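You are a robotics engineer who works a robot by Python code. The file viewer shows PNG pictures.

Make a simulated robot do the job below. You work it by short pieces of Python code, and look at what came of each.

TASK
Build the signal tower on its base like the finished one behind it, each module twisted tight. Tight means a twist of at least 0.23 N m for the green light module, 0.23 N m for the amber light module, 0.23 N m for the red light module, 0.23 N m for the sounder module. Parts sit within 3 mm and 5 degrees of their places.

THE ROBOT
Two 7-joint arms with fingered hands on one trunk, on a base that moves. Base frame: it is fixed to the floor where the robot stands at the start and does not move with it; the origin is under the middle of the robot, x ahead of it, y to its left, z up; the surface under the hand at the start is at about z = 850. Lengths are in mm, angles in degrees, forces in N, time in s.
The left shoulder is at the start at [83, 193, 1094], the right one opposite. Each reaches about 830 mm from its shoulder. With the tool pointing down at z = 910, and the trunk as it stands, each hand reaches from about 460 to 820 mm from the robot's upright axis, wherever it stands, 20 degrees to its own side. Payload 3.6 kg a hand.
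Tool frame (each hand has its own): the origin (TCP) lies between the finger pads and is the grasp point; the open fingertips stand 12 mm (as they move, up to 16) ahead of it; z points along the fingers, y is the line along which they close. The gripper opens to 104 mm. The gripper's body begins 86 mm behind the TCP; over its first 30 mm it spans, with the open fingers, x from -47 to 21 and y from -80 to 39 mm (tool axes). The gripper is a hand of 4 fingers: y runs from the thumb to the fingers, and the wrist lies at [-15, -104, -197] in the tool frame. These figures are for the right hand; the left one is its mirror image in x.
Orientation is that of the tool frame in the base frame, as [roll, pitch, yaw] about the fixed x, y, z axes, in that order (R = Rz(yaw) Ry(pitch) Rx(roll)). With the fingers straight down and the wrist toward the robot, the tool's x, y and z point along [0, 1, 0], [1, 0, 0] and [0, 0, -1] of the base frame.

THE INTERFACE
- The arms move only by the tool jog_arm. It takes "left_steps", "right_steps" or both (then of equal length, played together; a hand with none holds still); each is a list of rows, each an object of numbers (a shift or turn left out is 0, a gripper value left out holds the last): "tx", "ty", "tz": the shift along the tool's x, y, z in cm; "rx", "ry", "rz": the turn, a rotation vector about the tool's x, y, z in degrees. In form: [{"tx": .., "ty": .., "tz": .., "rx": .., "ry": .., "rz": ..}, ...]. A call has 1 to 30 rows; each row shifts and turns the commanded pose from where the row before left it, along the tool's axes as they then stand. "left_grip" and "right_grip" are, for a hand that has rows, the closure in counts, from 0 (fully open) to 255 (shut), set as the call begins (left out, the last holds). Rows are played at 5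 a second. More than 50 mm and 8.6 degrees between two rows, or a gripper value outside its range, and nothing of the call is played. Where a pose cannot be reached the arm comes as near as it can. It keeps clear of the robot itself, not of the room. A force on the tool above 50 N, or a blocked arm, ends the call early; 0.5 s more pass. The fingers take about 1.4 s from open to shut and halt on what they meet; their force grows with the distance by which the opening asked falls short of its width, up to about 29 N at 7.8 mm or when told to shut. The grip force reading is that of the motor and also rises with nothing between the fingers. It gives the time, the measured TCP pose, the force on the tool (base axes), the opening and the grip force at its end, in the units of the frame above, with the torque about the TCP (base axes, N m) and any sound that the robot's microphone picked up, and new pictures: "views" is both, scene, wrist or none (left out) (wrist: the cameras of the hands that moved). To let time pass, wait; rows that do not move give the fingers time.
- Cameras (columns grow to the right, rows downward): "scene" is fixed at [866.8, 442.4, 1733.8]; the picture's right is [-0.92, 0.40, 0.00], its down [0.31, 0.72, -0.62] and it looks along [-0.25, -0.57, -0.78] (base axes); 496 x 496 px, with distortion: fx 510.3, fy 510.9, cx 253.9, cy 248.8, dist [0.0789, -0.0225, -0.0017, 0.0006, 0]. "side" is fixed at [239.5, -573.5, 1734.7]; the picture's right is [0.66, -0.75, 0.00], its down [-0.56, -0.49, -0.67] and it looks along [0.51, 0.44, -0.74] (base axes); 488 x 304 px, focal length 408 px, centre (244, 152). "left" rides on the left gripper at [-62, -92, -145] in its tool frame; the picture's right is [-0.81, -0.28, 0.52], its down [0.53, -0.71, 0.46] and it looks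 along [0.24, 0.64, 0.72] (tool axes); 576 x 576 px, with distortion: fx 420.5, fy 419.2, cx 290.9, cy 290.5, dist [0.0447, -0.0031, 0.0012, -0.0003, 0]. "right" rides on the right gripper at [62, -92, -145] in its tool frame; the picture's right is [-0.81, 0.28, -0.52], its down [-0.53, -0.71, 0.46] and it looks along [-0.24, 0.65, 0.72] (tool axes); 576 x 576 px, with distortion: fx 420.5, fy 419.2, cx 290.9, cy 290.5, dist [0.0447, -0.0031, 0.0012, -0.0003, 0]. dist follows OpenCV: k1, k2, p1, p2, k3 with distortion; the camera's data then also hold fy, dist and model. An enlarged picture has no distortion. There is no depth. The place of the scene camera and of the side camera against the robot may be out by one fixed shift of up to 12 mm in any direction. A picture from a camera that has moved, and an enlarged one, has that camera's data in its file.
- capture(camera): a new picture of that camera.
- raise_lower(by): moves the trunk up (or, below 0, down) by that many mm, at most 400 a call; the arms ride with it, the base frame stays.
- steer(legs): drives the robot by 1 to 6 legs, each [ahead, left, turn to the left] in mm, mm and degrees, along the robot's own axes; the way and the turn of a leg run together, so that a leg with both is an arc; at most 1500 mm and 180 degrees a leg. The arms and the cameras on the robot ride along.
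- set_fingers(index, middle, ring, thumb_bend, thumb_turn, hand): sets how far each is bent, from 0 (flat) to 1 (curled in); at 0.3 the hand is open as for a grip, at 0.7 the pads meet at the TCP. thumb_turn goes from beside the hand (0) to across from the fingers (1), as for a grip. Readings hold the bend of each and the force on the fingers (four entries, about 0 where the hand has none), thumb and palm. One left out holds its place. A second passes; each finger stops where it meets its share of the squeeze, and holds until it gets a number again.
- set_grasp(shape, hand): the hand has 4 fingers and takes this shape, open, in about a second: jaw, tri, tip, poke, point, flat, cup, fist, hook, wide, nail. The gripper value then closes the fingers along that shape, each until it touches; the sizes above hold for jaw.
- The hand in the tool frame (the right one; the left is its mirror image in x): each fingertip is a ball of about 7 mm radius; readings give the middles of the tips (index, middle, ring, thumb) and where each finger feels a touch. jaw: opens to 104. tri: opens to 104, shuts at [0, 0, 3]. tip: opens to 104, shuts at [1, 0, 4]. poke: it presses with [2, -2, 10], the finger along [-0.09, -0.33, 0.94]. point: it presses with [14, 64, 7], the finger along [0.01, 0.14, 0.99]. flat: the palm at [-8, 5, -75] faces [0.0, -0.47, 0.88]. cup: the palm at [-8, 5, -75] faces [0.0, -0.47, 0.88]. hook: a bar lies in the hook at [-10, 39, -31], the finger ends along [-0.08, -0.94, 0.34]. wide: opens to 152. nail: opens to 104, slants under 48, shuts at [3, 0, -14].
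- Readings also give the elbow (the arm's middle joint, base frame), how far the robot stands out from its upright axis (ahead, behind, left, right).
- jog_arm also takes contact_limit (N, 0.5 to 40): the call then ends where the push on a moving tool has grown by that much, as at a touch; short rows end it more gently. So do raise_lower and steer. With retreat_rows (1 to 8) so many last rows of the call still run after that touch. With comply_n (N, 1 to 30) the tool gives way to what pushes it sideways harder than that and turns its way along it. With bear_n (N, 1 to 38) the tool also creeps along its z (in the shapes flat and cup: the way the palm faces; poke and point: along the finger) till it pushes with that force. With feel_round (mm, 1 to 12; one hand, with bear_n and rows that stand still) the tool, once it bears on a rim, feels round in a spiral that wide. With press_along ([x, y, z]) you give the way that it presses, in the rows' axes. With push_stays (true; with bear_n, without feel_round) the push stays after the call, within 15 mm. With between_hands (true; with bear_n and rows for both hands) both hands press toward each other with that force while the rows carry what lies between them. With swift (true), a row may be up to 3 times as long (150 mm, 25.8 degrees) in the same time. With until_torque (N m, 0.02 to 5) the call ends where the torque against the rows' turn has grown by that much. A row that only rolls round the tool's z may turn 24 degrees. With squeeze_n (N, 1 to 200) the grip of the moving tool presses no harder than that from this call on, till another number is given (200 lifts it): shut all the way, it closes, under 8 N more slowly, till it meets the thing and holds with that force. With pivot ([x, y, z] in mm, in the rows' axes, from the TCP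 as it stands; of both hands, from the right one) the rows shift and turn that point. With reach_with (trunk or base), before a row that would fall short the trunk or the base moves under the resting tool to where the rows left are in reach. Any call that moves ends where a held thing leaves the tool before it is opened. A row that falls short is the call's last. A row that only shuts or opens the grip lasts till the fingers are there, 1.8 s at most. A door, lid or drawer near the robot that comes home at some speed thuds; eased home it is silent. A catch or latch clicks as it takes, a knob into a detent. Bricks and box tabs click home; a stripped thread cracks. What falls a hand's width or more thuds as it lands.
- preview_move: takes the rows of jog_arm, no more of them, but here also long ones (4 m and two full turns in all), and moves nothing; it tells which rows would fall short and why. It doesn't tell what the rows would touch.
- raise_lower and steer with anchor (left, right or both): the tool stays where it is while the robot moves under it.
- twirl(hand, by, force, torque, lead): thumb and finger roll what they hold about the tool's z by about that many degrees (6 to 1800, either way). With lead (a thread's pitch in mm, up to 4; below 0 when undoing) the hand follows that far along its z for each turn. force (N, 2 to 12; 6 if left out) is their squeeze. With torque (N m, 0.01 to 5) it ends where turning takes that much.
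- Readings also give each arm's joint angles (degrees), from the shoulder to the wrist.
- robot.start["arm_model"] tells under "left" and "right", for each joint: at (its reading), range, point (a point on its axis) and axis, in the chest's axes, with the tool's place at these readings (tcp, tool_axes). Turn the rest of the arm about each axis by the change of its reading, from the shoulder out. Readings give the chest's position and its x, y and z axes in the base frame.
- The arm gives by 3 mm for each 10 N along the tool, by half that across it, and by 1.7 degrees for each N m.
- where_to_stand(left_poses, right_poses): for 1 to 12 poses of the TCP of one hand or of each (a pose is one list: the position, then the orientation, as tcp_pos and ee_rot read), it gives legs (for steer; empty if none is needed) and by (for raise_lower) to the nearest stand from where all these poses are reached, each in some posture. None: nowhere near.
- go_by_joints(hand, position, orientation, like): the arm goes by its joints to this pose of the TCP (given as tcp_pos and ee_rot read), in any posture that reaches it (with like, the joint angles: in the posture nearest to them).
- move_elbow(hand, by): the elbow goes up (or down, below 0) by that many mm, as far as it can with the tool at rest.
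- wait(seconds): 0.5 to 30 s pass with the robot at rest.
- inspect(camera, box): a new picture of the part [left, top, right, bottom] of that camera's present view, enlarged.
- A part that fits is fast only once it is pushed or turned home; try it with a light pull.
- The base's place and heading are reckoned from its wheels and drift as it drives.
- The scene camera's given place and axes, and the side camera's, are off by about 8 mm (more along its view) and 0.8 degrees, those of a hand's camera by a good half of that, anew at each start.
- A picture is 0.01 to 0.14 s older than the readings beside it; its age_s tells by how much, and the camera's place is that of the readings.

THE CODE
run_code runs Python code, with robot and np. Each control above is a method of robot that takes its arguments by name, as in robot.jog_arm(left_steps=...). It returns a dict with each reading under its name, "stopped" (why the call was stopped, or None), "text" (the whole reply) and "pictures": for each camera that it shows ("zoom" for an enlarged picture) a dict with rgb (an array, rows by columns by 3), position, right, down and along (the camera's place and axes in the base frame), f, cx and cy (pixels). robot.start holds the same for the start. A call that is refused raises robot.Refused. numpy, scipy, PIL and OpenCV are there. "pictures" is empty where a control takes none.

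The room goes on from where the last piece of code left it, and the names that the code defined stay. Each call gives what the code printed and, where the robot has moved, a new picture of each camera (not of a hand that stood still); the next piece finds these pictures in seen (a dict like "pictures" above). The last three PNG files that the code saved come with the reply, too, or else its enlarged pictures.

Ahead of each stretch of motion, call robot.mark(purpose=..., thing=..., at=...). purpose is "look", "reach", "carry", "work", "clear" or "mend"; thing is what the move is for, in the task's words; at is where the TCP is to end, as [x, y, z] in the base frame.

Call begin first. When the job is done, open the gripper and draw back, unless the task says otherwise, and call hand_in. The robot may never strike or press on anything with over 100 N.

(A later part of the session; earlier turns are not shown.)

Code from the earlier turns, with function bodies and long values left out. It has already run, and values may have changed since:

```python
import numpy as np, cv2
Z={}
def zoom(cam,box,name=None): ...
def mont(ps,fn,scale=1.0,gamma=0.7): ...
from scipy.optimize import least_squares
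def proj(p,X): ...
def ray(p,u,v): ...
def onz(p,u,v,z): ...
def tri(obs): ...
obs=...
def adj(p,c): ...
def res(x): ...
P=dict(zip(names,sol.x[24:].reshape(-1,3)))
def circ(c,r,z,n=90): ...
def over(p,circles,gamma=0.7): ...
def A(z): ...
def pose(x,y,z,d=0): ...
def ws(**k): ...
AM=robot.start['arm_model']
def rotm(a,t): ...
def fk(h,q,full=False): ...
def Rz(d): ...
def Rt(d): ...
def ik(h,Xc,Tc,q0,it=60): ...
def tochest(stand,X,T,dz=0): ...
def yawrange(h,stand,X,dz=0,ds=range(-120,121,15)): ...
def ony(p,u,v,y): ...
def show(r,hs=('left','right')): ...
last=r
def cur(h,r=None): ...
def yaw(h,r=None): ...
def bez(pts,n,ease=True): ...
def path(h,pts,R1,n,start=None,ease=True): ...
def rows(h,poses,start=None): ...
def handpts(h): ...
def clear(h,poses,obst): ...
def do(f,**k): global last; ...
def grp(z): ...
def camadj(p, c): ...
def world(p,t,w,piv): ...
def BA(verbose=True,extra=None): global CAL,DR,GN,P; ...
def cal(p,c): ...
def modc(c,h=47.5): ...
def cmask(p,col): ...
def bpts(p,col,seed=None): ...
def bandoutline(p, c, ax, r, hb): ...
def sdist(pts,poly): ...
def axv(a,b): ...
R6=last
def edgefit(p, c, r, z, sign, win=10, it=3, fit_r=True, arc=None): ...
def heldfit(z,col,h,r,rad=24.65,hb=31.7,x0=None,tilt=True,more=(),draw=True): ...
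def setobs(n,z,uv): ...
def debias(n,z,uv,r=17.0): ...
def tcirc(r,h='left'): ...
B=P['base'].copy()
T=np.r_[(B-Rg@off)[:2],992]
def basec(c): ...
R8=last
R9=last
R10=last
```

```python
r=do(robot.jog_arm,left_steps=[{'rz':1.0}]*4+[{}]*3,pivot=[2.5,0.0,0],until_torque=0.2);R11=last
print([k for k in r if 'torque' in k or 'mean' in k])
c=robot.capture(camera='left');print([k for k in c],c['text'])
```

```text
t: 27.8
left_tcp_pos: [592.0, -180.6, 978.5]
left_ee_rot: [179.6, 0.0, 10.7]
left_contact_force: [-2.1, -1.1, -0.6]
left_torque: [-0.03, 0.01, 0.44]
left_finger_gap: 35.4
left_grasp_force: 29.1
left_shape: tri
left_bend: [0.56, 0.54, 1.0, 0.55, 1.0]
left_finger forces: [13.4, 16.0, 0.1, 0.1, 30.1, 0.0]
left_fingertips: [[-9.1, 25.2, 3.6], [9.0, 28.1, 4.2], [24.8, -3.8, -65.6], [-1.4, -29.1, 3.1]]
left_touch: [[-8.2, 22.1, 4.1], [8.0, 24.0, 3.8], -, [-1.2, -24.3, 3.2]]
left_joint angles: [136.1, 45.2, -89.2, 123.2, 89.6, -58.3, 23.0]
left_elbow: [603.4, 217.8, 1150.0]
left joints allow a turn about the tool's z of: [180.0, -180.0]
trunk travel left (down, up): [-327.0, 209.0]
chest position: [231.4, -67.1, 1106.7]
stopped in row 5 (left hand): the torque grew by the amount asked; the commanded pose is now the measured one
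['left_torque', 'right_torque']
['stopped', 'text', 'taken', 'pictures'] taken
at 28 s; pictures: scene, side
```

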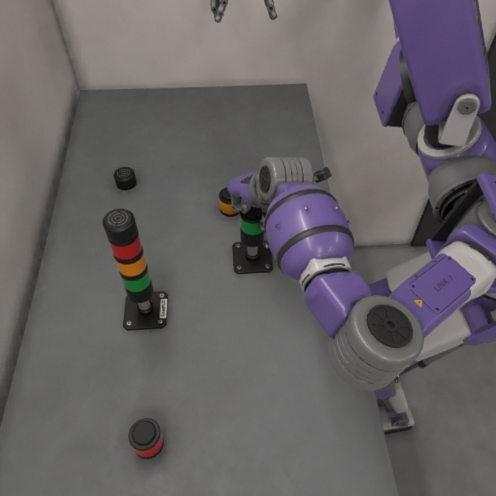

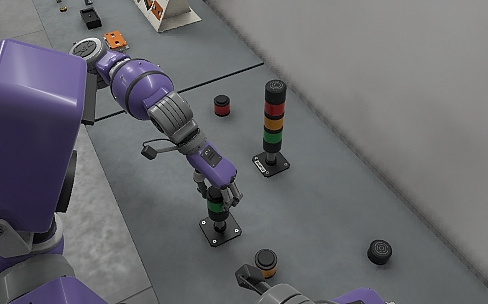

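```python
obs['b4']+=[('l9_base',81,360)];obs['b2']+=[('l9_base',448,147)];obs['b3']+=[('l9_base',370,474)]
obs['A']+=[('l9_sample',233,485)];obs['B']+=[('l9_sample',373,168)];obs['C']+=[('l9_sample',218,76)];obs['D']+=[('l9_sample',84,355)]
obs['snd']+=[('l9_snd',1381-1152,234)]
p=cal(Z['l9_amber'],'l');x,e,pts=edgefit(p,onz(p,*debias('amber','l9_amber',(798-576,158)),P['amber'][2]),17.0,P['amber'][2],+1,win=5);uv=proj(p,[x[0],x[1],P['amber'][2]])[0];print(x,e,uv)
setobs('amber','l9_amber',uv)
BA()
x6,b=heldfit('l6_held','green','left',R6,x0=np.array([2,0,-13.5,0,0.]))
x9,b=heldfit('l9','green','left',R9,x0=np.array([2,0,-13.5,0,0.]))
for rr in(R8,R9,R10,R11):
    X,R=cur('left',rr);print((R.T@(P['base']-X)).round(1),tcirc(rr))
rd=P['red']
X,R=cur('left')
up=[(X+[0,0,dz],R) for dz in(10,28,50)]
pl=up+path('left',[[X[0]+5,X[1]+5,1085],[690,70,1090],[rd[0]-20,rd[1],1040],[rd[0],rd[1]-3,962]],Rt(0),15,start=up[-1],ease=True)
print(clear('left',pl[3:],{'sample':(P['sample'],25,1131),'tower':(B,25,1005)}))
print(robot.preview_move(left_steps=rows('left',pl))['text'])
print([round(10*np.linalg.norm([a['tx'],a['ty'],a['tz']])) for a in rows('left',pl)],[round(a['rz'],1) for a in rows('left',pl)])
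```

```text
[ 588.14601383 -332.21886803   17.02973781] 0.041542609188901736 [216.03217472 159.46676546]
cost 20.6 drift [ 0.15 -3.68 -0.45]
[[ 2.   -1.95  0.97 -0.38  0.2  -0.19]
 [-1.82  0.26  0.17  0.22 -0.37  0.1 ]
 [-3.63  2.76 -1.88 -0.04 -0.19 -0.18]
 [-0.8   2.34  5.44 -0.23 -0.42 -0.07]]
[[1.83 1.58 1.78 0.15 0.16 0.16]
 [1.16 1.04 1.51 0.09 0.09 0.09]]
green [812.2 -16.8 906.3] [0.7 0.6 2.3]
red [912.8 107.2 906.3] [1.  0.8 2.3]
amber [ 587.1 -330.4  906.3] [0.7 0.9 2.3]
base [ 598.  -179.6  955.9] [0.5 0.5 2.1]
snd [ 786.7 -510.3  885.9] [1.2 1.3 2.4]
sample [ 845.4 -142.3 1130.3] [0.8 0.7 2.3]
A [ 827.5 -104.   859.7] [0.7 0.6 2.3]
B [ 806.9 -160.3  859.8] [0.7 0.6 2.3]
C [ 863.4 -180.6  859.8] [0.8 0.7 2.3]
D [ 883.6 -124.4  859.7] [0.9 0.7 2.3]
b1 [ 615.9 -217.9  859.7] [0.6 0.6 2.3]
b2 [ 559.6 -197.3  859.7] [0.6 0.6 2.3]
b3 [ 579.9 -141.2  859.8] [0.5 0.5 2.3]
b4 [ 636.4 -161.6  859.7] [0.5 0.5 2.3]
{('base', 'd2_base'): [0.4, -2.7]}
l6_held band top in tool, tilt [  2.37   0.24 -13.6   -0.63  -0.02] med 0.41
l9 band top in tool, tilt [  4.66   0.09 -12.4    0.1   -0.94] med 0.49
[ 2.9  1.7 24. ] [ 4.74 -0.19]
[ 4.9  0.2 22.7] [ 2.64 -1.06]
[ 6.6  0.1 22.5] [ 5.77 -0.25]
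[ 6.1 -0.1 22.6] [ 3.06 -0.09]
{'sample': 85, 'tower': 27}
every row is in reach
left fingertips at the last pose, as now bent (base frame): [[943.0, 91.0, 957.0], [947.0, 108.0, 957.0], [915.0, 125.0, 1026.0], [889.0, 98.0, 958.0]]
[10, 18, 22, 18, 24, 30, 34, 37, 40, 41, 42, 41, 40, 37, 34, 30, 24, 18] [0.0, 0.0, 0.0, -2.9, -3.9, -4.8, -5.5, -6.0, -6.4, -6.7, -6.7, -6.7, -6.4, -6.0, -5.5, -4.8, -3.9, -2.9]
at 28 s; pictures: scene, side
```

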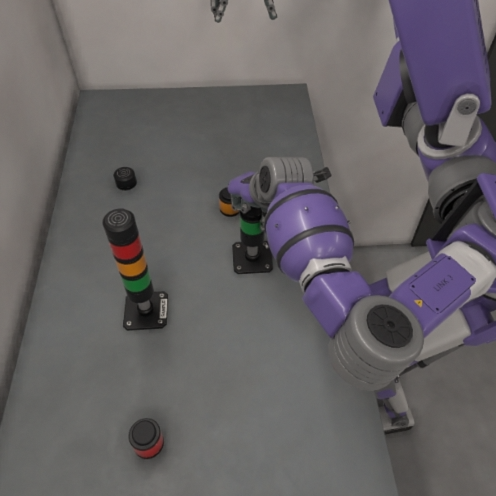

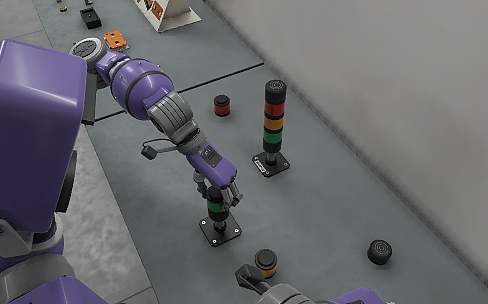

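```python
B=P['base'].copy();am=P['amber']
robot.mark(purpose='clear',thing='green light module',at=list(cur('left')[0]+[0,0,50]))
r=do(robot.jog_arm,left_steps=[{}],left_grip=30)
robot.mark(purpose='reach',thing='amber light module',at=[am[0],am[1],880])
r=do(robot.set_grasp,shape='tri',hand='right')
X,R=cur('left')
up=[(X+[0,0,dz],R) for dz in(10,28,50)]
pl=up+path('left',[[X[0]+5,X[1]+5,1085],[690,70,1090],[rd[0]-20,rd[1],1040],[rd[0],rd[1]-3,962]],Rt(0),15,start=up[-1])
Rr=Rt(10);Ta=am+Rr@np.array([3,0,0.])
pr=path('right',[[Ta[0]-30,Ta[1]-90,1120],[Ta[0],Ta[1],1050],[Ta[0],Ta[1],962]],Rr,18)
print(clear('right',pr,{'tower':(B,25,1005),'amber':(am,25,907)}))
pv=robot.preview_move(left_steps=rows('left',pl),right_steps=rows('right',pr));print(pv['text'])
assert 'every row is in reach' in pv['text']
r=do(robot.jog_arm,left_steps=rows('left',pl),right_steps=rows('right',pr),right_grip=30);R12=last
```

```text
t: 29.6
left_tcp_pos: [593.3, -180.5, 976.9]
left_ee_rot: [179.6, 0.0, 9.8]
left_contact_force: [-0.1, -0.2, -0.5]
left_mean force: [-0.59, -0.38, -0.13]
left_torque: [0.0, -0.02, -0.01]
left_finger_gap: 92.2
left_grasp_force: 0.0
left_shape: tri
left_bend: [0.35, 0.35, 0.95, 0.34, 0.98]
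left_finger forces: [0.0, 0.1, 0.0, 0.1, 0.0, 0.0]
left_fingertips: [[-9.3, 52.8, 4.2], [9.2, 52.7, 4.0], [25.1, -7.2, -56.3], [0.6, -54.1, 3.9]]
left_joint angles: [135.9, 45.2, -89.1, 122.9, 90.2, -58.2, 21.8]
left_elbow: [607.5, 213.3, 1149.7]
left joints allow a turn about the tool's z of: [180.0, -180.0]
trunk travel left (down, up): [-327.0, 209.0]
chest position: [231.5, -67.0, 1106.6]
t: 30.5
right_tcp_pos: [448.2, -555.7, 1168.8]
right_ee_rot: [180.0, 0.0, 69.5]
right_contact_force: [0.4, 0.1, -1.2]
right_torque: [-0.01, -0.01, -0.02]
right_finger_gap: 101.8
right_grasp_force: 0.0
right_shape: tri
right_bend: [0.31, 0.3, 0.92, 0.3, 0.97]
right_finger forces: [0.0, 0.0, 0.1, 0.1, 0.0, 0.0]
right_fingertips: [[8.8, 57.5, 3.1], [-9.1, 57.7, 4.1], [-25.0, -6.5, -50.9], [-0.1, -60.8, 1.7]]
right_joint angles: [41.7, 113.3, 23.8, 102.0, 108.9, -79.8, 20.6]
right_elbow: [87.9, -522.1, 1229.4]
trunk travel left (down, up): [-327.0, 209.0]
chest position: [231.5, -67.0, 1106.6]
{'tower': 95, 'amber': 44}
every row is in reach
left fingertips at the last pose, as now bent (base frame): [[966.0, 96.0, 959.0], [966.0, 114.0, 959.0], [906.0, 130.0, 1019.0], [859.0, 105.0, 960.0]]
right fingertips at the last pose, as now bent (base frame): [[641.0, -310.0, 959.0], [645.0, -327.0, 958.0], [583.0, -355.0, 1013.0], [526.0, -339.0, 960.0]]
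t: 34.6
left_tcp_pos: [911.0, 107.0, 963.1]
left_ee_rot: [-179.7, 0.1, 90.1]
left_contact_force: [-1.0, 0.2, 0.8]
left_torque: [0.0, 0.0, 0.01]
left_finger_gap: 92.2
left_grasp_force: 0.1
left_shape: tri
left_bend: [0.35, 0.34, 0.95, 0.34, 0.98]
left_finger forces: [0.1, 0.1, 0.1, 0.1, 0.0, 0.0]
left_fingertips: [[-9.3, 52.8, 4.2], [9.2, 52.7, 4.0], [25.1, -7.2, -56.3], [0.6, -54.1, 3.9]]
left_joint angles: [135.3, 59.7, -96.8, 79.7, 70.7, -67.5, 44.5]
left_elbow: [571.9, 283.8, 1133.4]
right_tcp_pos: [585.2, -328.5, 960.8]
right_ee_rot: [179.9, 0.1, 100.1]
right_contact_force: [-0.2, -0.9, -0.2]
right_torque: [0.05, -0.03, 0.01]
right_finger_gap: 92.1
right_grasp_force: 0.1
right_shape: tri
right_bend: [0.35, 0.35, 0.95, 0.34, 0.98]
right_finger forces: [0.0, 0.1, 0.0, 0.0, 0.1, 0.1]
right_fingertips: [[8.9, 53.2, 3.8], [-8.4, 53.3, 4.0], [-25.1, -7.0, -56.0], [0.5, -54.1, 3.0]]
right_joint angles: [-3.9, 135.5, 37.9, 125.1, 86.5, -34.1, 47.2]
right_elbow: [258.4, -502.1, 1269.8]
left joints allow a turn about the tool's z of: [70.0, -90.0]
right joints allow a turn about the tool's z of: [70.0, -110.0]
trunk travel left (down, up): [-327.0, 209.0]
chest position: [231.4, -65.9, 1107.5]
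at 35 s; pictures: scene, right, left, side
```

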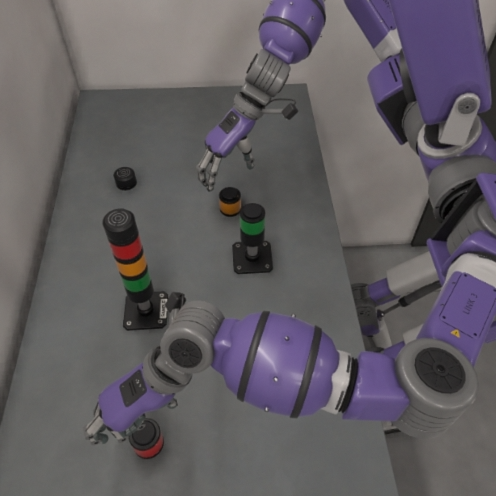

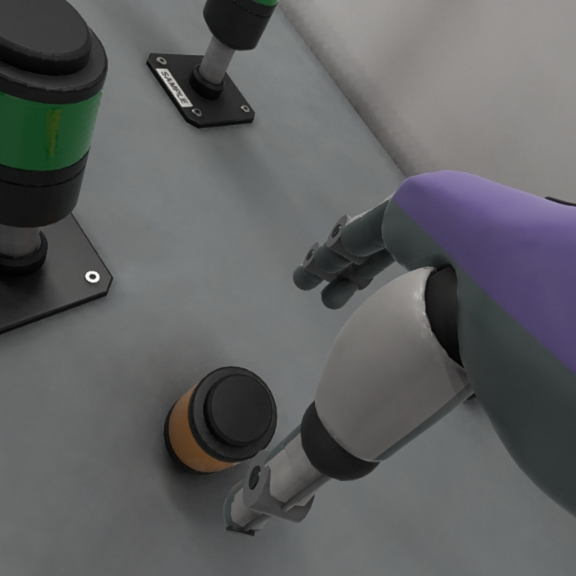

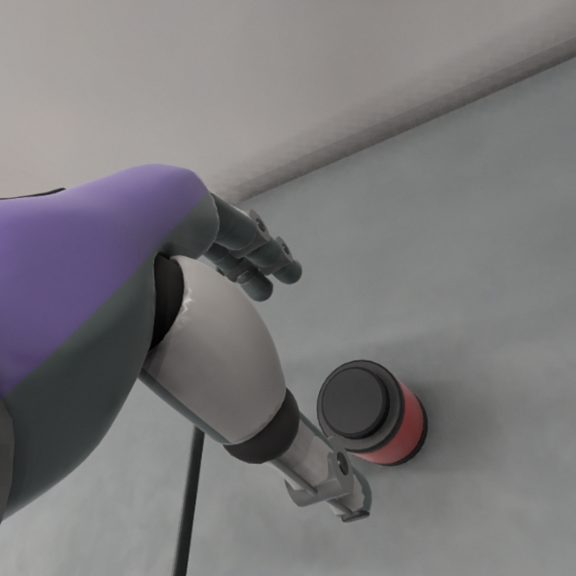

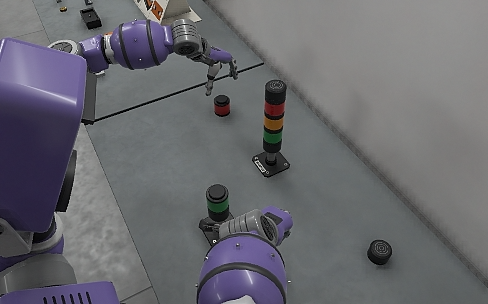

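```python
zoom('right',[150,350,290,490],'r12_amber');zoom('right',[140,25,265,150],'r12_sample');zoom('right',[0,200,130,330],'r12_base');zoom('right',[0,0,230,230],'r12_tower')
zoom('left',[303,343,443,483],'l12_red')
def addtop(n,z,win=10):
    p=cal(Z[z],z[0]);x,e,pts=edgefit(p,P[n],17.0,P[n][2],+1,win=win,it=5);uv=proj(p,[x[0],x[1],P[n][2]])[0];print(n,z,x.round(2),round(e,3),uv.round(1));return uv
mont([Z['r12_amber'],Z['r12_sample'],Z['r12_base']],'a.png');mont([Z['l12_red'],Z['r12_tower']],'b.png')
```

```text
at 35 s; pictures: a.png, b.png
```

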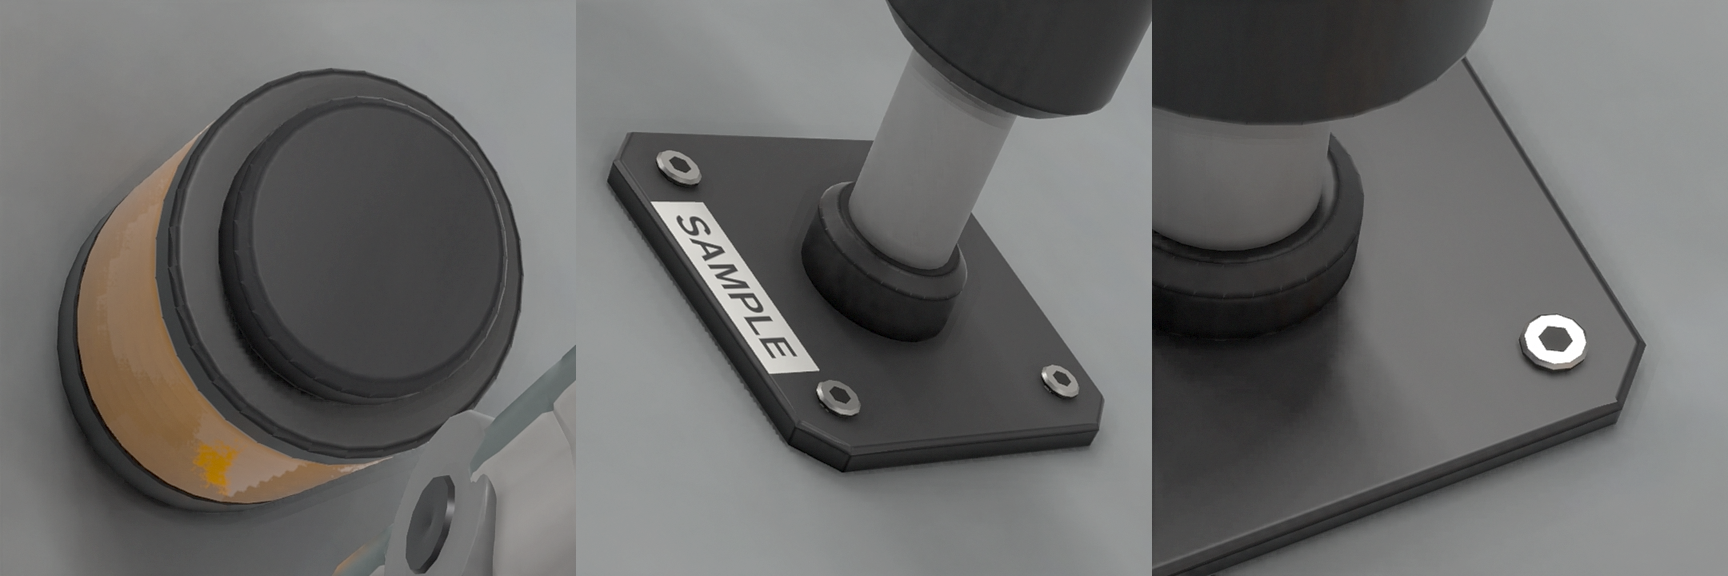

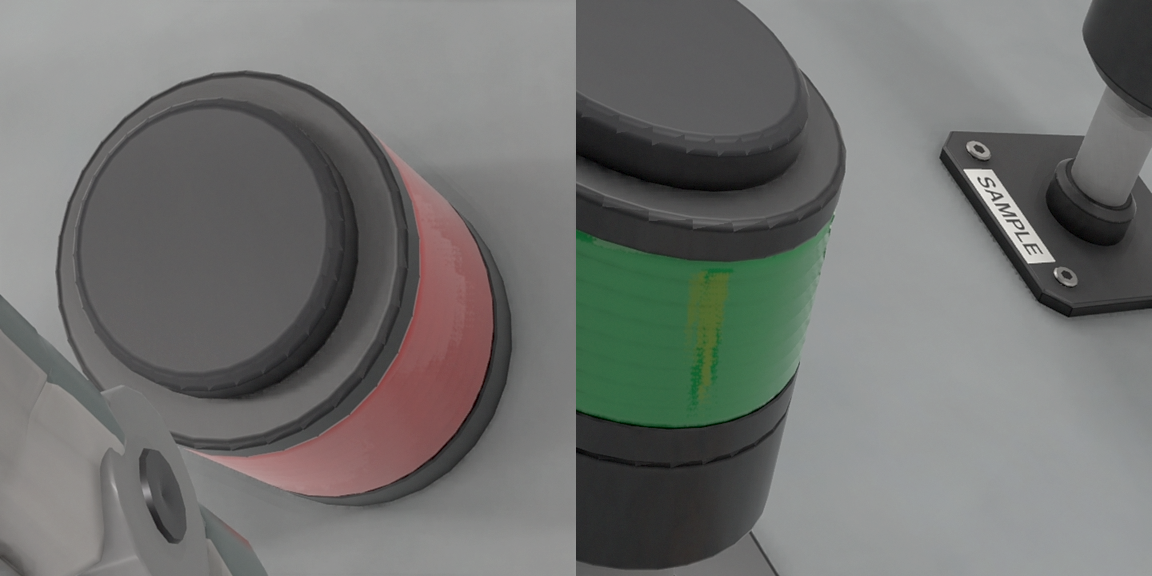

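```python
def addtop(n,z,uv0,win=5):
    p=cal(Z[z],z[0]);c=onz(p,*debias(n,z,uv0),P[n][2]);x,e,pts=edgefit(p,c,17.0,P[n][2],+1,win=win,it=4);uv=proj(p,[x[0],x[1],P[n][2]])[0];print(n,z,x.round(2),round(e,3),uv.round(1));setobs(n,z,uv)
addtop('amber','r12_amber',(375,241));addtop('red','l12_red',(203,240))
obs['A']+=[('r12_sample',680-576,164)];obs['B']+=[('r12_sample',840-576,396)];obs['C']+=[('r12_sample',1062-576,378)];obs['b1']+=[('r12_base',1555-1152,338)]
BA()
am=P['amber'];B=P['base'].copy()
p=cal(Z['r12_tower'],'r');pts=bpts(p,'green')
s=least_squares(lambda x:sdist(pts,bandoutline(p,x,np.array([0,0,1.]),24.65,31.7)),np.r_[B[:2],991],loss='cauchy');print('green band top on tower',s.x.round(2))
for d0 in(45,60):
    pl=[(np.array([am[0],am[1],880.]),Rt(10)),(np.array([am[0],am[1],1050.]),Rt(20)),(np.array([B[0],B[1],1050]),Rt(d0)),(np.array([B[0],B[1],1026]),Rt(d0))]+[(np.array([B[0],B[1],1026]),Rt(d0-22*k)) for k in range(1,6)]
    print(d0,robot.preview_move(right_steps=rows('right',pl))['text'])
```

```text
amber r12_amber [ 583.47 -329.41   16.72] 0.032 [380.1 237.3]
red l12_red [913.02 106.92  16.81] 0.033 [198.2 235.6]
cost 27.2 drift [-0.56 -2.09 -0.59]
[[ 2.73 -1.03  0.96 -0.39  0.09 -0.29]
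 [ 0.64 -0.91 -0.14  0.12 -0.47 -0.17]
 [-2.62  3.61 -0.53 -0.01 -0.17 -0.21]
 [ 0.95  2.01  5.58 -0.3  -0.45 -0.19]]
[[1.26 1.15 1.49 0.11 0.13 0.12]
 [1.07 0.98 1.41 0.08 0.07 0.07]]
green [812.6 -16.9 903.8] [0.6 0.5 2. ]
red [913.4 107.1 903.8] [0.7 0.6 2. ]
amber [ 587.3 -331.5  903.9] [0.6 0.7 2. ]
base [ 598.  -179.9  954. ] [0.5 0.5 1.9]
snd [ 787.2 -511.4  883.9] [1.  1.  2.1]
sample [ 845.8 -142.8 1128.6] [0.7 0.6 2.2]
A [ 827.9 -104.4  857.2] [0.6 0.5 2. ]
B [ 807.3 -160.8  857.3] [0.6 0.6 2. ]
C [ 863.9 -181.2  857.3] [0.7 0.6 2. ]
D [ 884.2 -124.8  857.2] [0.8 0.6 2. ]
b1 [ 615.9 -218.4  857.2] [0.5 0.5 2. ]
b2 [ 559.6 -197.8  857.2] [0.5 0.5 2. ]
b3 [ 579.9 -141.6  857.3] [0.5 0.5 2. ]
b4 [ 636.5 -162.   857.2] [0.5 0.5 2. ]
{('base', 'd2_base'): [0.4, -2.8]}
green band top on tower [ 592.96 -183.08  993.77]
45 right hand would fall short: row 6, 7, 8, 9 (row 6: joint 2 at its end (1 is at the shoulder); short by 1.0 mm and 14.0 degrees; another posture of the arm reaches the last pose; with reach_with the robot looks for a place from which the rows are in reach)
right fingertips at the last pose, as now bent (base frame): [[629.0, -225.0, 1023.0], [613.0, -232.0, 1023.0], [573.0, -185.0, 1083.0], [576.0, -131.0, 1024.0]]
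60 right hand would fall short: row 7, 8, 9 (row 7: joint 2 at its end (1 is at the shoulder); short by 1.0 mm and 21.0 degrees; another posture of the arm reaches the last pose; with reach_with the robot looks for a place from which the rows are in reach)
right fingertips at the last pose, as now bent (base frame): [[639.0, -215.0, 1023.0], [626.0, -227.0, 1023.0], [575.0, -191.0, 1083.0], [564.0, -139.0, 1024.0]]
at 35 s; pictures: scene, side
```

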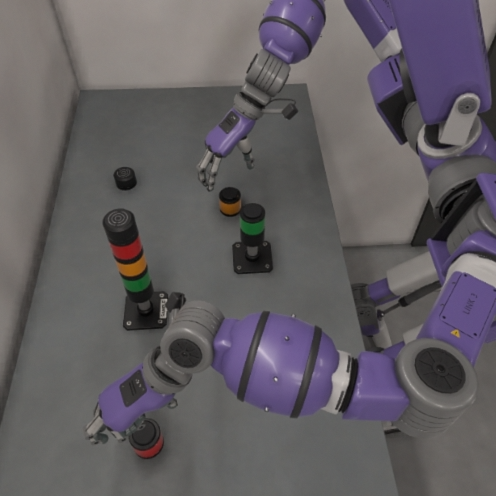

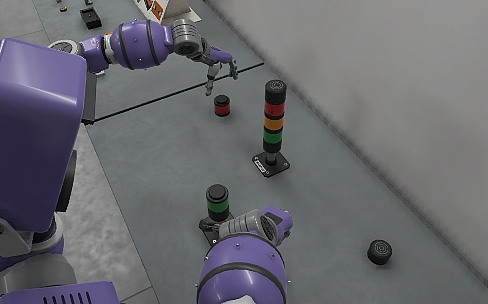

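```python
def chest(r=None):
    r=r or last;return np.array(r['chest position']),np.array(r['chest axes']).T
def toch(X,T,dz=0):
    c,Rc=chest();U,_,Vt=np.linalg.svd(Rc);Rc=U@Vt;return Rc.T@(np.array(X)-c-[0,0,dz]),Rc.T@T
def elbow(h,q,dz=0):
    c,Rc=chest();return c+[0,0,dz]+Rc@fk(h,q,True)[2][3]
rng=np.random.default_rng(0)
def sols(h,X,T,n=60,dz=0):
    Xc,Tc=toch(X,T,dz);rg=np.array(AM[h]['range']);out=[]
    for k in range(n):
        q,ok=ik(h,Xc,Tc,rng.uniform(rg[:,0],rg[:,1]),80)
        if ok and not any(np.abs(q-o).max()<14 for o in out):out.append(q)
    return sorted(out,key=lambda q:elbow(h,q,dz)[2])
np.set_printoptions(suppress=True,linewidth=160)
for nm,X,d in[('amber pre',[585,-328,961],10),('t2',[598,-180,1026],70),('t2',[598,-180,1026],45),('t2',[598,-180,1026],0),('t2',[598,-180,1026],-40),('t4',[598,-180,1115],60),('t4',[598,-180,1115],-30)]:
    print(nm,d)
    for q in sols('right',X,Rt(d)):print('   ',q.round(0),elbow('right',q).round(0))
```

```text
amber pre 10
    [  80.   27.  -19.  125.   52. -113.   19.] [ 344. -455.  923.]
    [  80.   27.  -19.  125. -128.  112. -160.] [ 343. -456.  924.]
    [ 94.  47. -42. 125.  66. -91.  32.] [ 302. -527. 1007.]
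    [  95.   48.  -44.  125. -114.   90. -147.] [ 300. -529. 1012.]
    [-64. 124. 110. 125.  73. -75.  39.] [ 278. -550. 1085.]
    [126.  58. -81. 125.  75. -69.  40.] [ 272. -551. 1111.]
    [ 149.   57. -108.  125.   79.  -56.   43.] [ 262. -545. 1174.]
    [ 150.   57. -109.  125. -101.   56. -136.] [ 261. -544. 1176.]
    [ 164.   52. -127.  125.  -97.   46. -134.] [ 257. -528. 1223.]
    [ 168.   50. -131.  125.   84.  -43.   46.] [ 257. -522. 1237.]
    [  4. 145.  26. 125.  91. -22.  48.] [ 263. -463. 1313.]
    [   4.  145.   26.  125.  -89.   22. -132.] [ 263. -463. 1313.]
t2 70
    [ 98.   9. -30. 104. -99. 111. 167.] [ 441. -389.  990.]
    [105.  18. -41. 104.  90. -99. -13.] [ 427. -430. 1024.]
    [107.  20. -44. 104. -88.  96. 167.] [ 423. -439. 1033.]
    [123.  31. -67. 104. 106. -77. -16.] [ 396. -479. 1109.]
    [132.  33. -78. 104. -67.  69. 161.] [ 383. -485. 1147.]
    [147.  34. -98. 104. -54.  57. 154.] [ 365. -480. 1207.]
    [ 165.   28. -122.  104.  -30.   45.  137.] [ 344. -446. 1280.]
t2 45
    [  96.   10.  -30.  114.   67. -112.   10.] [ 437. -389.  981.]
    [ 122.   32.  -64.  114.  -91.   78. -163.] [ 390. -485. 1103.]
    [124.  33. -67. 114.  90. -76.  17.] [ 386. -488. 1114.]
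    [-50. 145. 106. 114.  94. -70.  17.] [ 377. -492. 1139.]
    [ -39.  144.   93.  114.  -80.   60. -165.] [ 362. -493. 1182.]
    [142.  36. -89. 114. 100. -59.  15.] [ 360. -492. 1186.]
    [ 156.   35. -105.  114.  110.  -48.   11.] [ 342. -480. 1238.]
    [-23. 145.  74. 114. 110. -47.  11.] [ 341. -479. 1242.]
    [ -23.  145.   74.  114.  -70.   47. -169.] [ 341. -479. 1242.]
    [ 168.   31. -119.  114.  122.  -37.    4.] [ 326. -455. 1285.]
t2 0
    [ 113.   18.  -53.  122. -120.  113. -116.] [ 437. -427. 1060.]
    [ 116.   20.  -57.  122.   63. -109.   66.] [ 432. -438. 1078.]
    [137.  28. -79. 122.  75. -88.  74.] [ 398. -464. 1174.]
    [ 152.   29.  -95.  122.  -99.   74. -103.] [ 372. -457. 1236.]
    [ 168.   26. -111.  122.   87.  -59.   79.] [ 343. -431. 1295.]
t2 -40
    [ 140.   15.  -82.  114.   77. -112.  113.] [ 438. -403. 1191.]
    [ 142.   15.  -84.  114. -102.  109.  -66.] [ 433. -403. 1203.]
    [ 168.   12. -109.  114.   94.  -82.  116.] [ 378. -368. 1310.]
    [ 168.   12. -109.  114.  -86.   82.  -64.] [ 378. -368. 1310.]
t4 60
    [ 112.    9.  -29.   98.   84. -113.   -0.] [ 459. -391. 1065.]
    [120.  19. -43.  98.  95. -99.  -0.] [ 433. -436. 1105.]
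    [136.  29. -66.  98. 110. -80.  -4.] [ 393. -469. 1173.]
    [158.  32. -96.  98. -50.  63. 165.] [ 346. -466. 1254.]
t4 -30
    [ 151.   17.  -78.  108.   85. -108.   97.] [ 407. -407. 1246.]
    [154.  18. -81. 108. -93. 104. -83.] [ 399. -407. 1259.]
    [168.  18. -96. 108.  97. -90.  96.] [ 359. -394. 1311.]
at 35 s; pictures: none, as the robot has not moved
```

```python
def simj(h,q0,q1,n=13):
    c,Rc=chest();out=[]
    for t in np.linspace(0,1,n):
        q=np.array(q0)*(1-t)+np.array(q1)*t;X,T,pts,_=fk(h,q,True);out.append((c+Rc@X,Rc@T,c+Rc@pts[3],c+Rc@pts[5]))
    return out
def iknear(h,X,T,q0):
    Xc,Tc=toch(X,T);q,ok=ik(h,Xc,Tc,q0,100);return q,ok
def rep(q0,q1):
    o=simj('right',q0,q1)
    for X,T,E,W in o:print('   tcp',X.round(0),'tilt',round(np.degrees(np.arccos(-T[2,2]))),'elbow',E.round(0),'wrist',W.round(0))
    print('   ',clear('right',[(a,b) for a,b,_,_ in o],{'tower':(B,25,1003),'sample':(P['sample'],25,1131),'snd':(P['snd'],25,886)}))
qn=np.array(last['right_joint angles'])
print('snd',[(q.round(0).tolist()) for q in sols('right',[787,-511,870],Rt(-20))])
print('in place');q1,ok=iknear('right',[585,-328,961],Rt(10),[135,58,-92,125,77,-63,41]);print(q1.round(0));rep(qn,q1)
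qa,ok=iknear('right',[587,-331,960],Rt(10),qn)
for like in([124,40,-67,114,90,-76,17],[150,40,-98,114,105,-55,15]):
    q1,ok=iknear('right',[590,-250,1062],Rt(50),like);print('carry',q1.round(0),ok);rep(qa,q1)
```

```text
snd [[93.0, 10.0, -9.0, 56.0, 13.0, -78.0, 1.0], [95.0, -4.0, 20.0, 56.0, -12.0, -78.0, -14.0], [96.0, -8.0, 28.0, 56.0, 161.0, 77.0, 161.0], [96.0, 18.0, -26.0, 56.0, -153.0, 75.0, -170.0], [98.0, -11.0, 35.0, 56.0, -25.0, -76.0, -22.0], [97.0, 20.0, -31.0, 56.0, 31.0, -74.0, 13.0], [100.0, 24.0, -41.0, 56.0, -141.0, 71.0, -163.0], [103.0, -16.0, 50.0, 56.0, 144.0, 72.0, 151.0], [102.0, 25.0, -46.0, 56.0, 42.0, -70.0, 18.0], [109.0, 30.0, -66.0, 56.0, 56.0, -63.0, 25.0], [112.0, -21.0, 72.0, 56.0, 128.0, 65.0, 143.0], [113.0, 31.0, -74.0, 56.0, -119.0, 60.0, -153.0], [118.0, 31.0, -86.0, 56.0, 69.0, -55.0, 29.0], [119.0, 31.0, -89.0, 56.0, -110.0, 55.0, -150.0], [135.0, 27.0, -126.0, 56.0, -82.0, 39.0, -148.0], [136.0, -16.0, 129.0, 56.0, 85.0, 40.0, 134.0], [141.0, 22.0, -144.0, 56.0, -64.0, 31.0, -152.0]]
in place
[135.  58. -92. 125.  77. -64.  42.]
   tcp [ 585. -329.  961.] tilt 0 elbow [ 257. -501. 1271.] wrist [ 484. -361. 1158.]
   tcp [ 570. -404.  985.] tilt 4 elbow [ 202. -510. 1273.] wrist [ 457. -411. 1177.]
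   tcp [ 547. -461. 1000.] tilt 5 elbow [ 153. -518. 1260.] wrist [ 425. -452. 1187.]
   tcp [ 523. -500. 1003.] tilt 7 elbow [ 114. -525. 1235.] wrist [ 396. -484. 1186.]
   tcp [ 506. -519.  995.] tilt 9 elbow [  87. -532. 1202.] wrist [ 374. -506. 1176.]
   tcp [ 500. -521.  982.] tilt 12 elbow [  76. -540. 1166.] wrist [ 364. -517. 1160.]
   tcp [ 506. -507.  968.] tilt 16 elbow [  79. -547. 1130.] wrist [ 367. -519. 1143.]
   tcp [ 521. -481.  957.] tilt 19 elbow [  97. -554. 1101.] wrist [ 382. -510. 1130.]
   tcp [ 539. -447.  951.] tilt 20 elbow [ 125. -560. 1082.] wrist [ 404. -492. 1123.]
   tcp [ 557. -409.  950.] tilt 19 elbow [ 161. -564. 1075.] wrist [ 429. -466. 1125.]
   tcp [ 571. -373.  953.] tilt 15 elbow [ 200. -565. 1083.] wrist [ 453. -433. 1133.]
   tcp [ 580. -344.  957.] tilt 9 elbow [ 236. -560. 1104.] wrist [ 472. -397. 1145.]
   tcp [ 585. -328.  961.] tilt 0 elbow [ 267. -550. 1137.] wrist [ 485. -361. 1158.]
    {'tower': 95, 'sample': 218, 'snd': 151}
carry [126.  41. -63. 108. 102. -80.  -0.] True
   tcp [ 587. -331.  960.] tilt 0 elbow [ 258. -501. 1270.] wrist [ 487. -364. 1157.]
   tcp [ 577. -408.  993.] tilt 4 elbow [ 202. -515. 1267.] wrist [ 462. -417. 1184.]
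   tcp [ 556. -467. 1015.] tilt 6 elbow [ 153. -525. 1248.] wrist [ 431. -462. 1201.]
   tcp [ 533. -505. 1023.] tilt 8 elbow [ 115. -534. 1217.] wrist [ 403. -499. 1205.]
   tcp [ 517. -525. 1020.] tilt 10 elbow [  93. -542. 1178.] wrist [ 382. -526. 1198.]
   tcp [ 513. -525. 1012.] tilt 14 elbow [  89. -549. 1136.] wrist [ 374. -544. 1186.]
   tcp [ 521. -509. 1003.] tilt 18 elbow [ 101. -555. 1097.] wrist [ 380. -550. 1172.]
   tcp [ 538. -478. 1000.] tilt 21 elbow [ 128. -560. 1066.] wrist [ 401. -545. 1164.]
   tcp [ 558. -437. 1005.] tilt 22 elbow [ 168. -561. 1047.] wrist [ 430. -527. 1165.]
   tcp [ 576. -388. 1016.] tilt 21 elbow [ 215. -559. 1044.] wrist [ 464. -497. 1177.]
   tcp [ 588. -338. 1032.] tilt 17 elbow [ 264. -551. 1056.] wrist [ 496. -454. 1199.]
   tcp [ 592. -290. 1048.] tilt 10 elbow [ 310. -537. 1083.] wrist [ 520. -401. 1228.]
   tcp [ 590. -250. 1062.] tilt 0 elbow [ 349. -515. 1123.] wrist [ 534. -340. 1259.]
    {'tower': 48, 'sample': 165, 'snd': 159}
carry [149.  45. -93. 108. 117. -63.  -7.] True
   tcp [ 587. -331.  960.] tilt 0 elbow [ 258. -501. 1270.] wrist [ 487. -364. 1157.]
   tcp [ 575. -412.  994.] tilt 4 elbow [ 197. -512. 1270.] wrist [ 459. -422. 1185.]
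   tcp [ 551. -471. 1016.] tilt 6 elbow [ 144. -521. 1253.] wrist [ 424. -471. 1201.]
   tcp [ 528. -508. 1024.] tilt 10 elbow [ 105. -530. 1221.] wrist [ 393. -509. 1202.]
   tcp [ 516. -522. 1021.] tilt 14 elbow [  83. -538. 1182.] wrist [ 372. -536. 1191.]
   tcp [ 517. -515. 1013.] tilt 20 elbow [  80. -546. 1140.] wrist [ 367. -551. 1175.]
   tcp [ 532. -491. 1008.] tilt 25 elbow [  96. -554. 1104.] wrist [ 380. -553. 1161.]
   tcp [ 552. -452. 1010.] tilt 28 elbow [ 128. -561. 1080.] wrist [ 407. -542. 1154.]
   tcp [ 573. -404. 1019.] tilt 29 elbow [ 169. -564. 1072.] wrist [ 441. -518. 1160.]
   tcp [ 587. -354. 1032.] tilt 26 elbow [ 214. -563. 1081.] wrist [ 476. -483. 1177.]
   tcp [ 594. -307. 1045.] tilt 20 elbow [ 257. -556. 1108.] wrist [ 505. -438. 1202.]
   tcp [ 594. -270. 1054.] tilt 11 elbow [ 291. -540. 1150.] wrist [ 524. -389. 1231.]
   tcp [ 590. -250. 1062.] tilt 0 elbow [ 312. -516. 1202.] wrist [ 534. -340. 1259.]
    {'tower': 48, 'sample': 165, 'snd': 160}
at 35 s; pictures: none, as the robot has not moved
```

```python
am=P['amber'].copy()
robot.mark(purpose='reach',thing='amber light module',at=[am[0],am[1],880])
pr=path('right',[[am[0],am[1],935],[am[0],am[1],915],[am[0],am[1],880]],Rt(10),5)
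pv=robot.preview_move(right_steps=rows('right',pr));print(pv['text']);assert 'every row is in reach' in pv['text']
r=do(robot.jog_arm,right_steps=rows('right',pr));R13=last
zoom('right',[160,270,380,490],'r13_amber');zoom('right',[0,130,150,280],'r13_base')
x13,a=heldfit('r13_amber','amber','right',R13,x0=np.array([0,0,-12.,0,0.]))
mont([a,over(Z['r13_base'],[])],'a.png',gamma=1)
```

```text
every row is in reach
right fingertips at the last pose, as now bent (base frame): [[638.0, -314.0, 877.0], [641.0, -331.0, 877.0], [585.0, -358.0, 937.0], [534.0, -341.0, 878.0]]
t: 36.1
right_tcp_pos: [587.2, -330.2, 880.1]
right_ee_rot: [179.9, 0.1, 100.1]
right_contact_force: [0.1, 0.0, 0.6]
right_torque: [0.03, -0.02, -0.03]
right_finger_gap: 92.1
right_grasp_force: 0.1
right_shape: tri
right_bend: [0.35, 0.35, 0.95, 0.34, 0.98]
right_finger forces: [0.0, 0.0, 0.0, 0.0, 0.1, 0.0]
right_fingertips: [[8.9, 53.2, 3.8], [-8.4, 53.3, 4.0], [-25.1, -7.0, -56.0], [0.5, -54.1, 3.0]]
right_joint angles: [-17.2, 135.3, 37.0, 125.8, 61.5, -31.5, 64.1]
right_elbow: [290.0, -512.4, 1228.5]
right joints allow a turn about the tool's z of: [80.0, -10.0]
trunk travel left (down, up): [-327.0, 209.0]
chest position: [231.4, -65.9, 1107.4]
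r13_amber band top in tool, tilt [ -0.56   0.01 -12.95  -0.13  -0.44] med 0.49
at 36 s; pictures: scene, right, side, a.png
```

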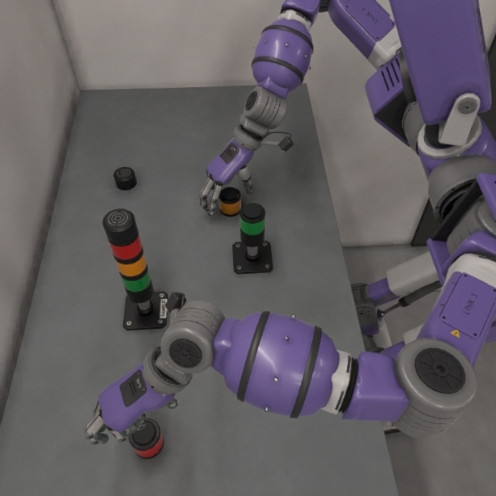

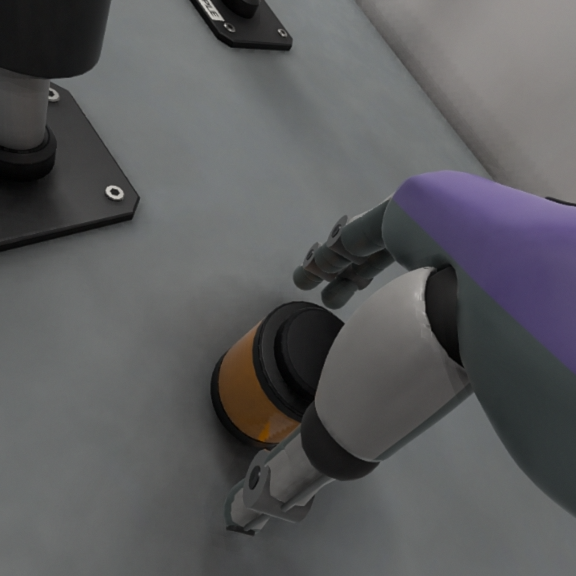

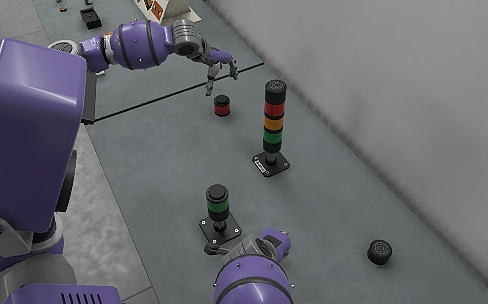

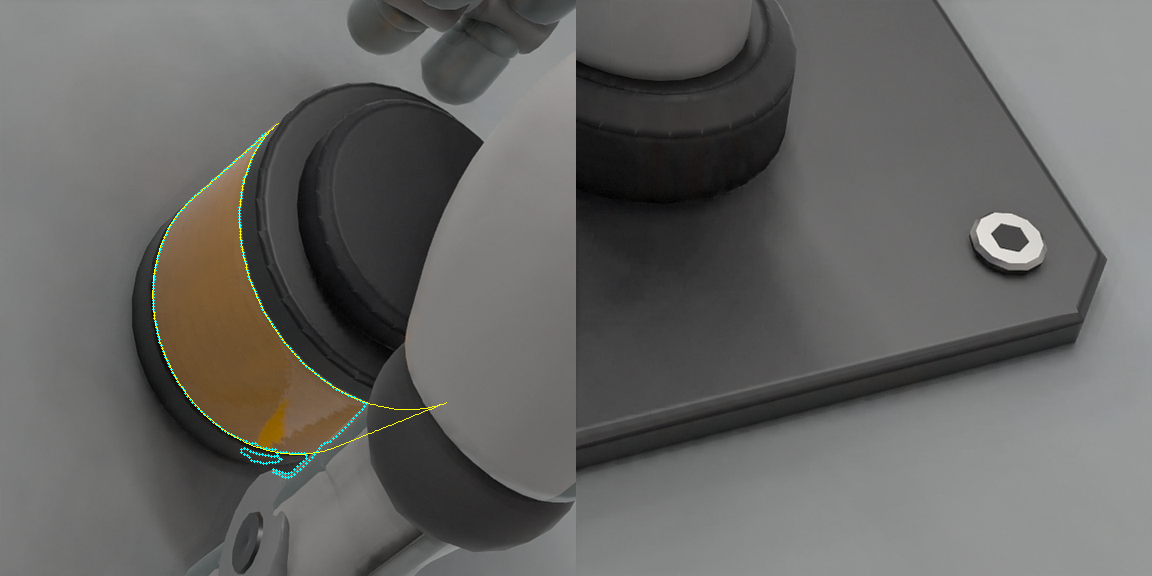

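```python
obs['b1']+=[('r13_base',1010-576,238)]
r=do(robot.jog_arm,right_steps=[{}],right_grip=255,squeeze_n=14);R14=last
assert 35<last['right_finger_gap']<52
robot.mark(purpose='carry',thing='amber light module',at=[B[0],B[1],1026])
X,R=cur('right')
pr=path('right',[[X[0],X[1],960],[X[0]-3,X[1]-8,1000],[X[0]-10,X[1]-30,1040]],Rt(12),6)
pv=robot.preview_move(right_steps=rows('right',pr));print(pv['text']);assert 'every row is in reach' in pv['text']
r=do(robot.jog_arm,right_steps=rows('right',pr),squeeze_n=200);R15=last
q1,ok=iknear('right',[590,-245,1062],Rt(50),[126,41,-63,108,102,-80,0]);print(q1.round(1),ok);rep(last['right_joint angles'],q1)
```

```text
t: 38.4
right_tcp_pos: [587.0, -330.3, 880.2]
right_ee_rot: [179.9, 0.1, 100.1]
right_contact_force: [1.0, -0.9, 1.1]
right_mean force: [0.1, -0.05, 0.02]
right_torque: [-0.01, -0.03, -0.02]
right_finger_gap: 42.5
right_grasp_force: 13.6
right_shape: tri
right_bend: [0.55, 0.56, 0.97, 0.53, 1.0]
right_finger forces: [5.7, 5.1, 0.0, 0.0, 10.6, 0.0]
right_fingertips: [[9.0, 25.0, 4.2], [-8.7, 25.9, 3.5], [-25.0, -7.4, -57.9], [0.2, -32.5, 3.3]]
right_touch: [[7.7, 21.3, 3.8], [-8.3, 21.1, 3.8], -, [1.1, -26.5, 2.7]]
right_joint angles: [-17.1, 135.2, 36.9, 125.8, 61.5, -31.5, 64.0]
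right_elbow: [290.0, -512.4, 1228.5]
right joints allow a turn about the tool's z of: [80.0, -10.0]
trunk travel left (down, up): [-327.0, 209.0]
chest position: [231.4, -65.9, 1107.4]
every row is in reach
right fingertips at the last pose, as now bent (base frame): [[601.0, -348.0, 1037.0], [605.0, -366.0, 1037.0], [576.0, -388.0, 1099.0], [547.0, -369.0, 1038.0]]
t: 40.1
right_tcp_pos: [576.0, -362.0, 1041.7]
right_ee_rot: [-179.8, -0.5, 101.9]
right_contact_force: [-0.7, 0.5, -0.9]
right_torque: [-0.01, 0.0, 0.01]
right_finger_gap: 34.5
right_grasp_force: 28.8
right_shape: tri
right_bend: [0.56, 0.57, 1.0, 0.55, 1.0]
right_finger forces: [14.2, 12.0, 0.0, 0.1, 27.6, 0.1]
right_fingertips: [[9.8, 25.1, 3.9], [-9.8, 25.3, 4.0], [-25.0, -5.8, -65.1], [0.2, -32.5, 3.3]]
right_touch: [[7.3, 21.2, 3.7], [-8.3, 21.2, 4.3], -, [0.2, -27.6, 3.1]]
right_joint angles: [2.5, 127.7, 44.8, 117.5, 108.7, -47.3, 22.8]
right_elbow: [212.3, -516.0, 1261.6]
right joints allow a turn about the tool's z of: [90.0, -110.0]
trunk travel left (down, up): [-327.0, 209.0]
chest position: [232.7, -66.3, 1106.0]
[126.3  41.  -62.7 108.6 102.3 -79.9   0.8] True
   tcp [ 577. -362. 1042.] tilt 0 elbow [ 214. -515. 1263.] wrist [ 479. -399. 1239.]
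   tcp [ 557. -423. 1060.] tilt 2 elbow [ 167. -525. 1249.] wrist [ 446. -448. 1253.]
   tcp [ 534. -468. 1068.] tilt 5 elbow [ 128. -533. 1224.] wrist [ 413. -490. 1255.]
   tcp [ 514. -496. 1065.] tilt 9 elbow [ 102. -541. 1190.] wrist [ 386. -523. 1246.]
   tcp [ 504. -508. 1055.] tilt 14 elbow [  91. -547. 1152.] wrist [ 370. -546. 1230.]
   tcp [ 505. -504. 1043.] tilt 18 elbow [  95. -553. 1114.] wrist [ 367. -560. 1211.]
   tcp [ 516. -486. 1033.] tilt 22 elbow [ 113. -558. 1080.] wrist [ 379. -562. 1193.]
   tcp [ 533. -457. 1028.] tilt 24 elbow [ 144. -561. 1055.] wrist [ 403. -552. 1183.]
   tcp [ 553. -417. 1029.] tilt 24 elbow [ 184. -561. 1042.] wrist [ 435. -530. 1182.]
   tcp [ 571. -373. 1036.] tilt 22 elbow [ 229. -558. 1043.] wrist [ 469. -496. 1192.]
   tcp [ 583. -326. 1045.] tilt 17 elbow [ 275. -549. 1057.] wrist [ 499. -450. 1211.]
   tcp [ 589. -282. 1055.] tilt 10 elbow [ 317. -535. 1085.] wrist [ 522. -396. 1235.]
code30:11: RuntimeWarning: invalid value encountered in arccos
  for X,T,E,W in o:print('   tcp',X.round(0),'tilt',round(np.degrees(np.arccos(-T[2,2]))),'elbow',E.round(0),'wrist',W.round(0))
Traceback (most recent call last):
  File "code32", line 10, in <module>
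    q1,ok=iknear('right',[590,-245,1062],Rt(50),[126,41,-63,108,102,-80,0]);print(q1.round(1),ok);rep(last['right_joint angles'],q1)
                                                                                                  ~~~^^^^^^^^^^^^^^^^^^^^^^^^^^^^^^^
  File "code30", line 11, in rep
    for X,T,E,W in o:print('   tcp',X.round(0),'tilt',round(np.degrees(np.arccos(-T[2,2]))),'elbow',E.round(0),'wrist',W.round(0))
                                                      ~~~~~^^^^^^^^^^^^^^^^^^^^^^^^^^^^^^^^
ValueError: cannot convert float NaN to integer
at 40 s; pictures: scene, right, side
```

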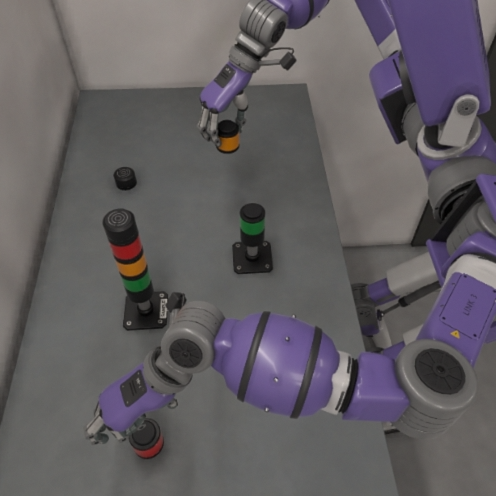

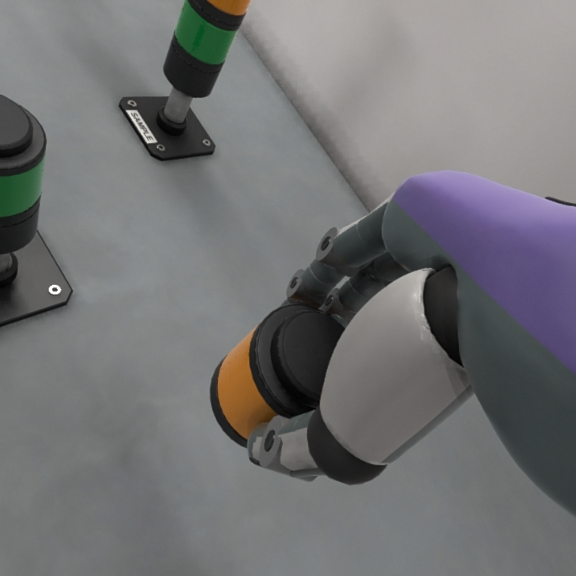

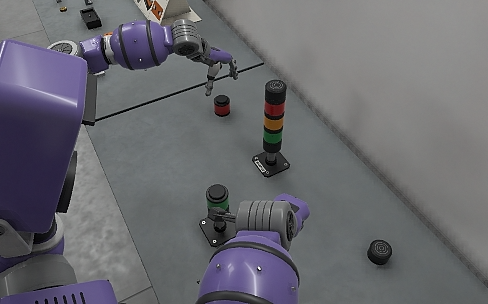

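```python
zoom('right',[110,75,230,195],'r15_sample');zoom('right',[0,240,100,340],'r15_base');zoom('right',[170,280,350,460],'r15_held')
Tl=[604,-243,1062]
q1,ok=iknear('right',Tl,Rt(50),[128,41,-66,108,102,-78,0]);print(q1.round(1),ok)
robot.mark(purpose='carry',thing='amber light module',at=[B[0],B[1],1026])
r=do(robot.go_by_joints,hand='right',position=Tl,orientation=[180,0,140],like=[float(a) for a in q1]);R16=last
mont([Z['r15_sample'],Z['r15_base'],Z['r15_held']],'a.png')
```

```text
[128.3  39.6 -65.8 105.5 102.8 -78.2  -0.8] True
Traceback (most recent call last):
  File "code33", line 6, in <module>
    r=do(robot.go_by_joints,hand='right',position=Tl,orientation=[180,0,140],like=[float(a) for a in q1]);R16=last
  File "code9", line 42, in do
    r=f(**k);last=r
Refused: it found no way there; nothing moved
at 40 s; pictures: scene, side, 111_zoom.png, 112_zoom.png, 113_zoom.png
```

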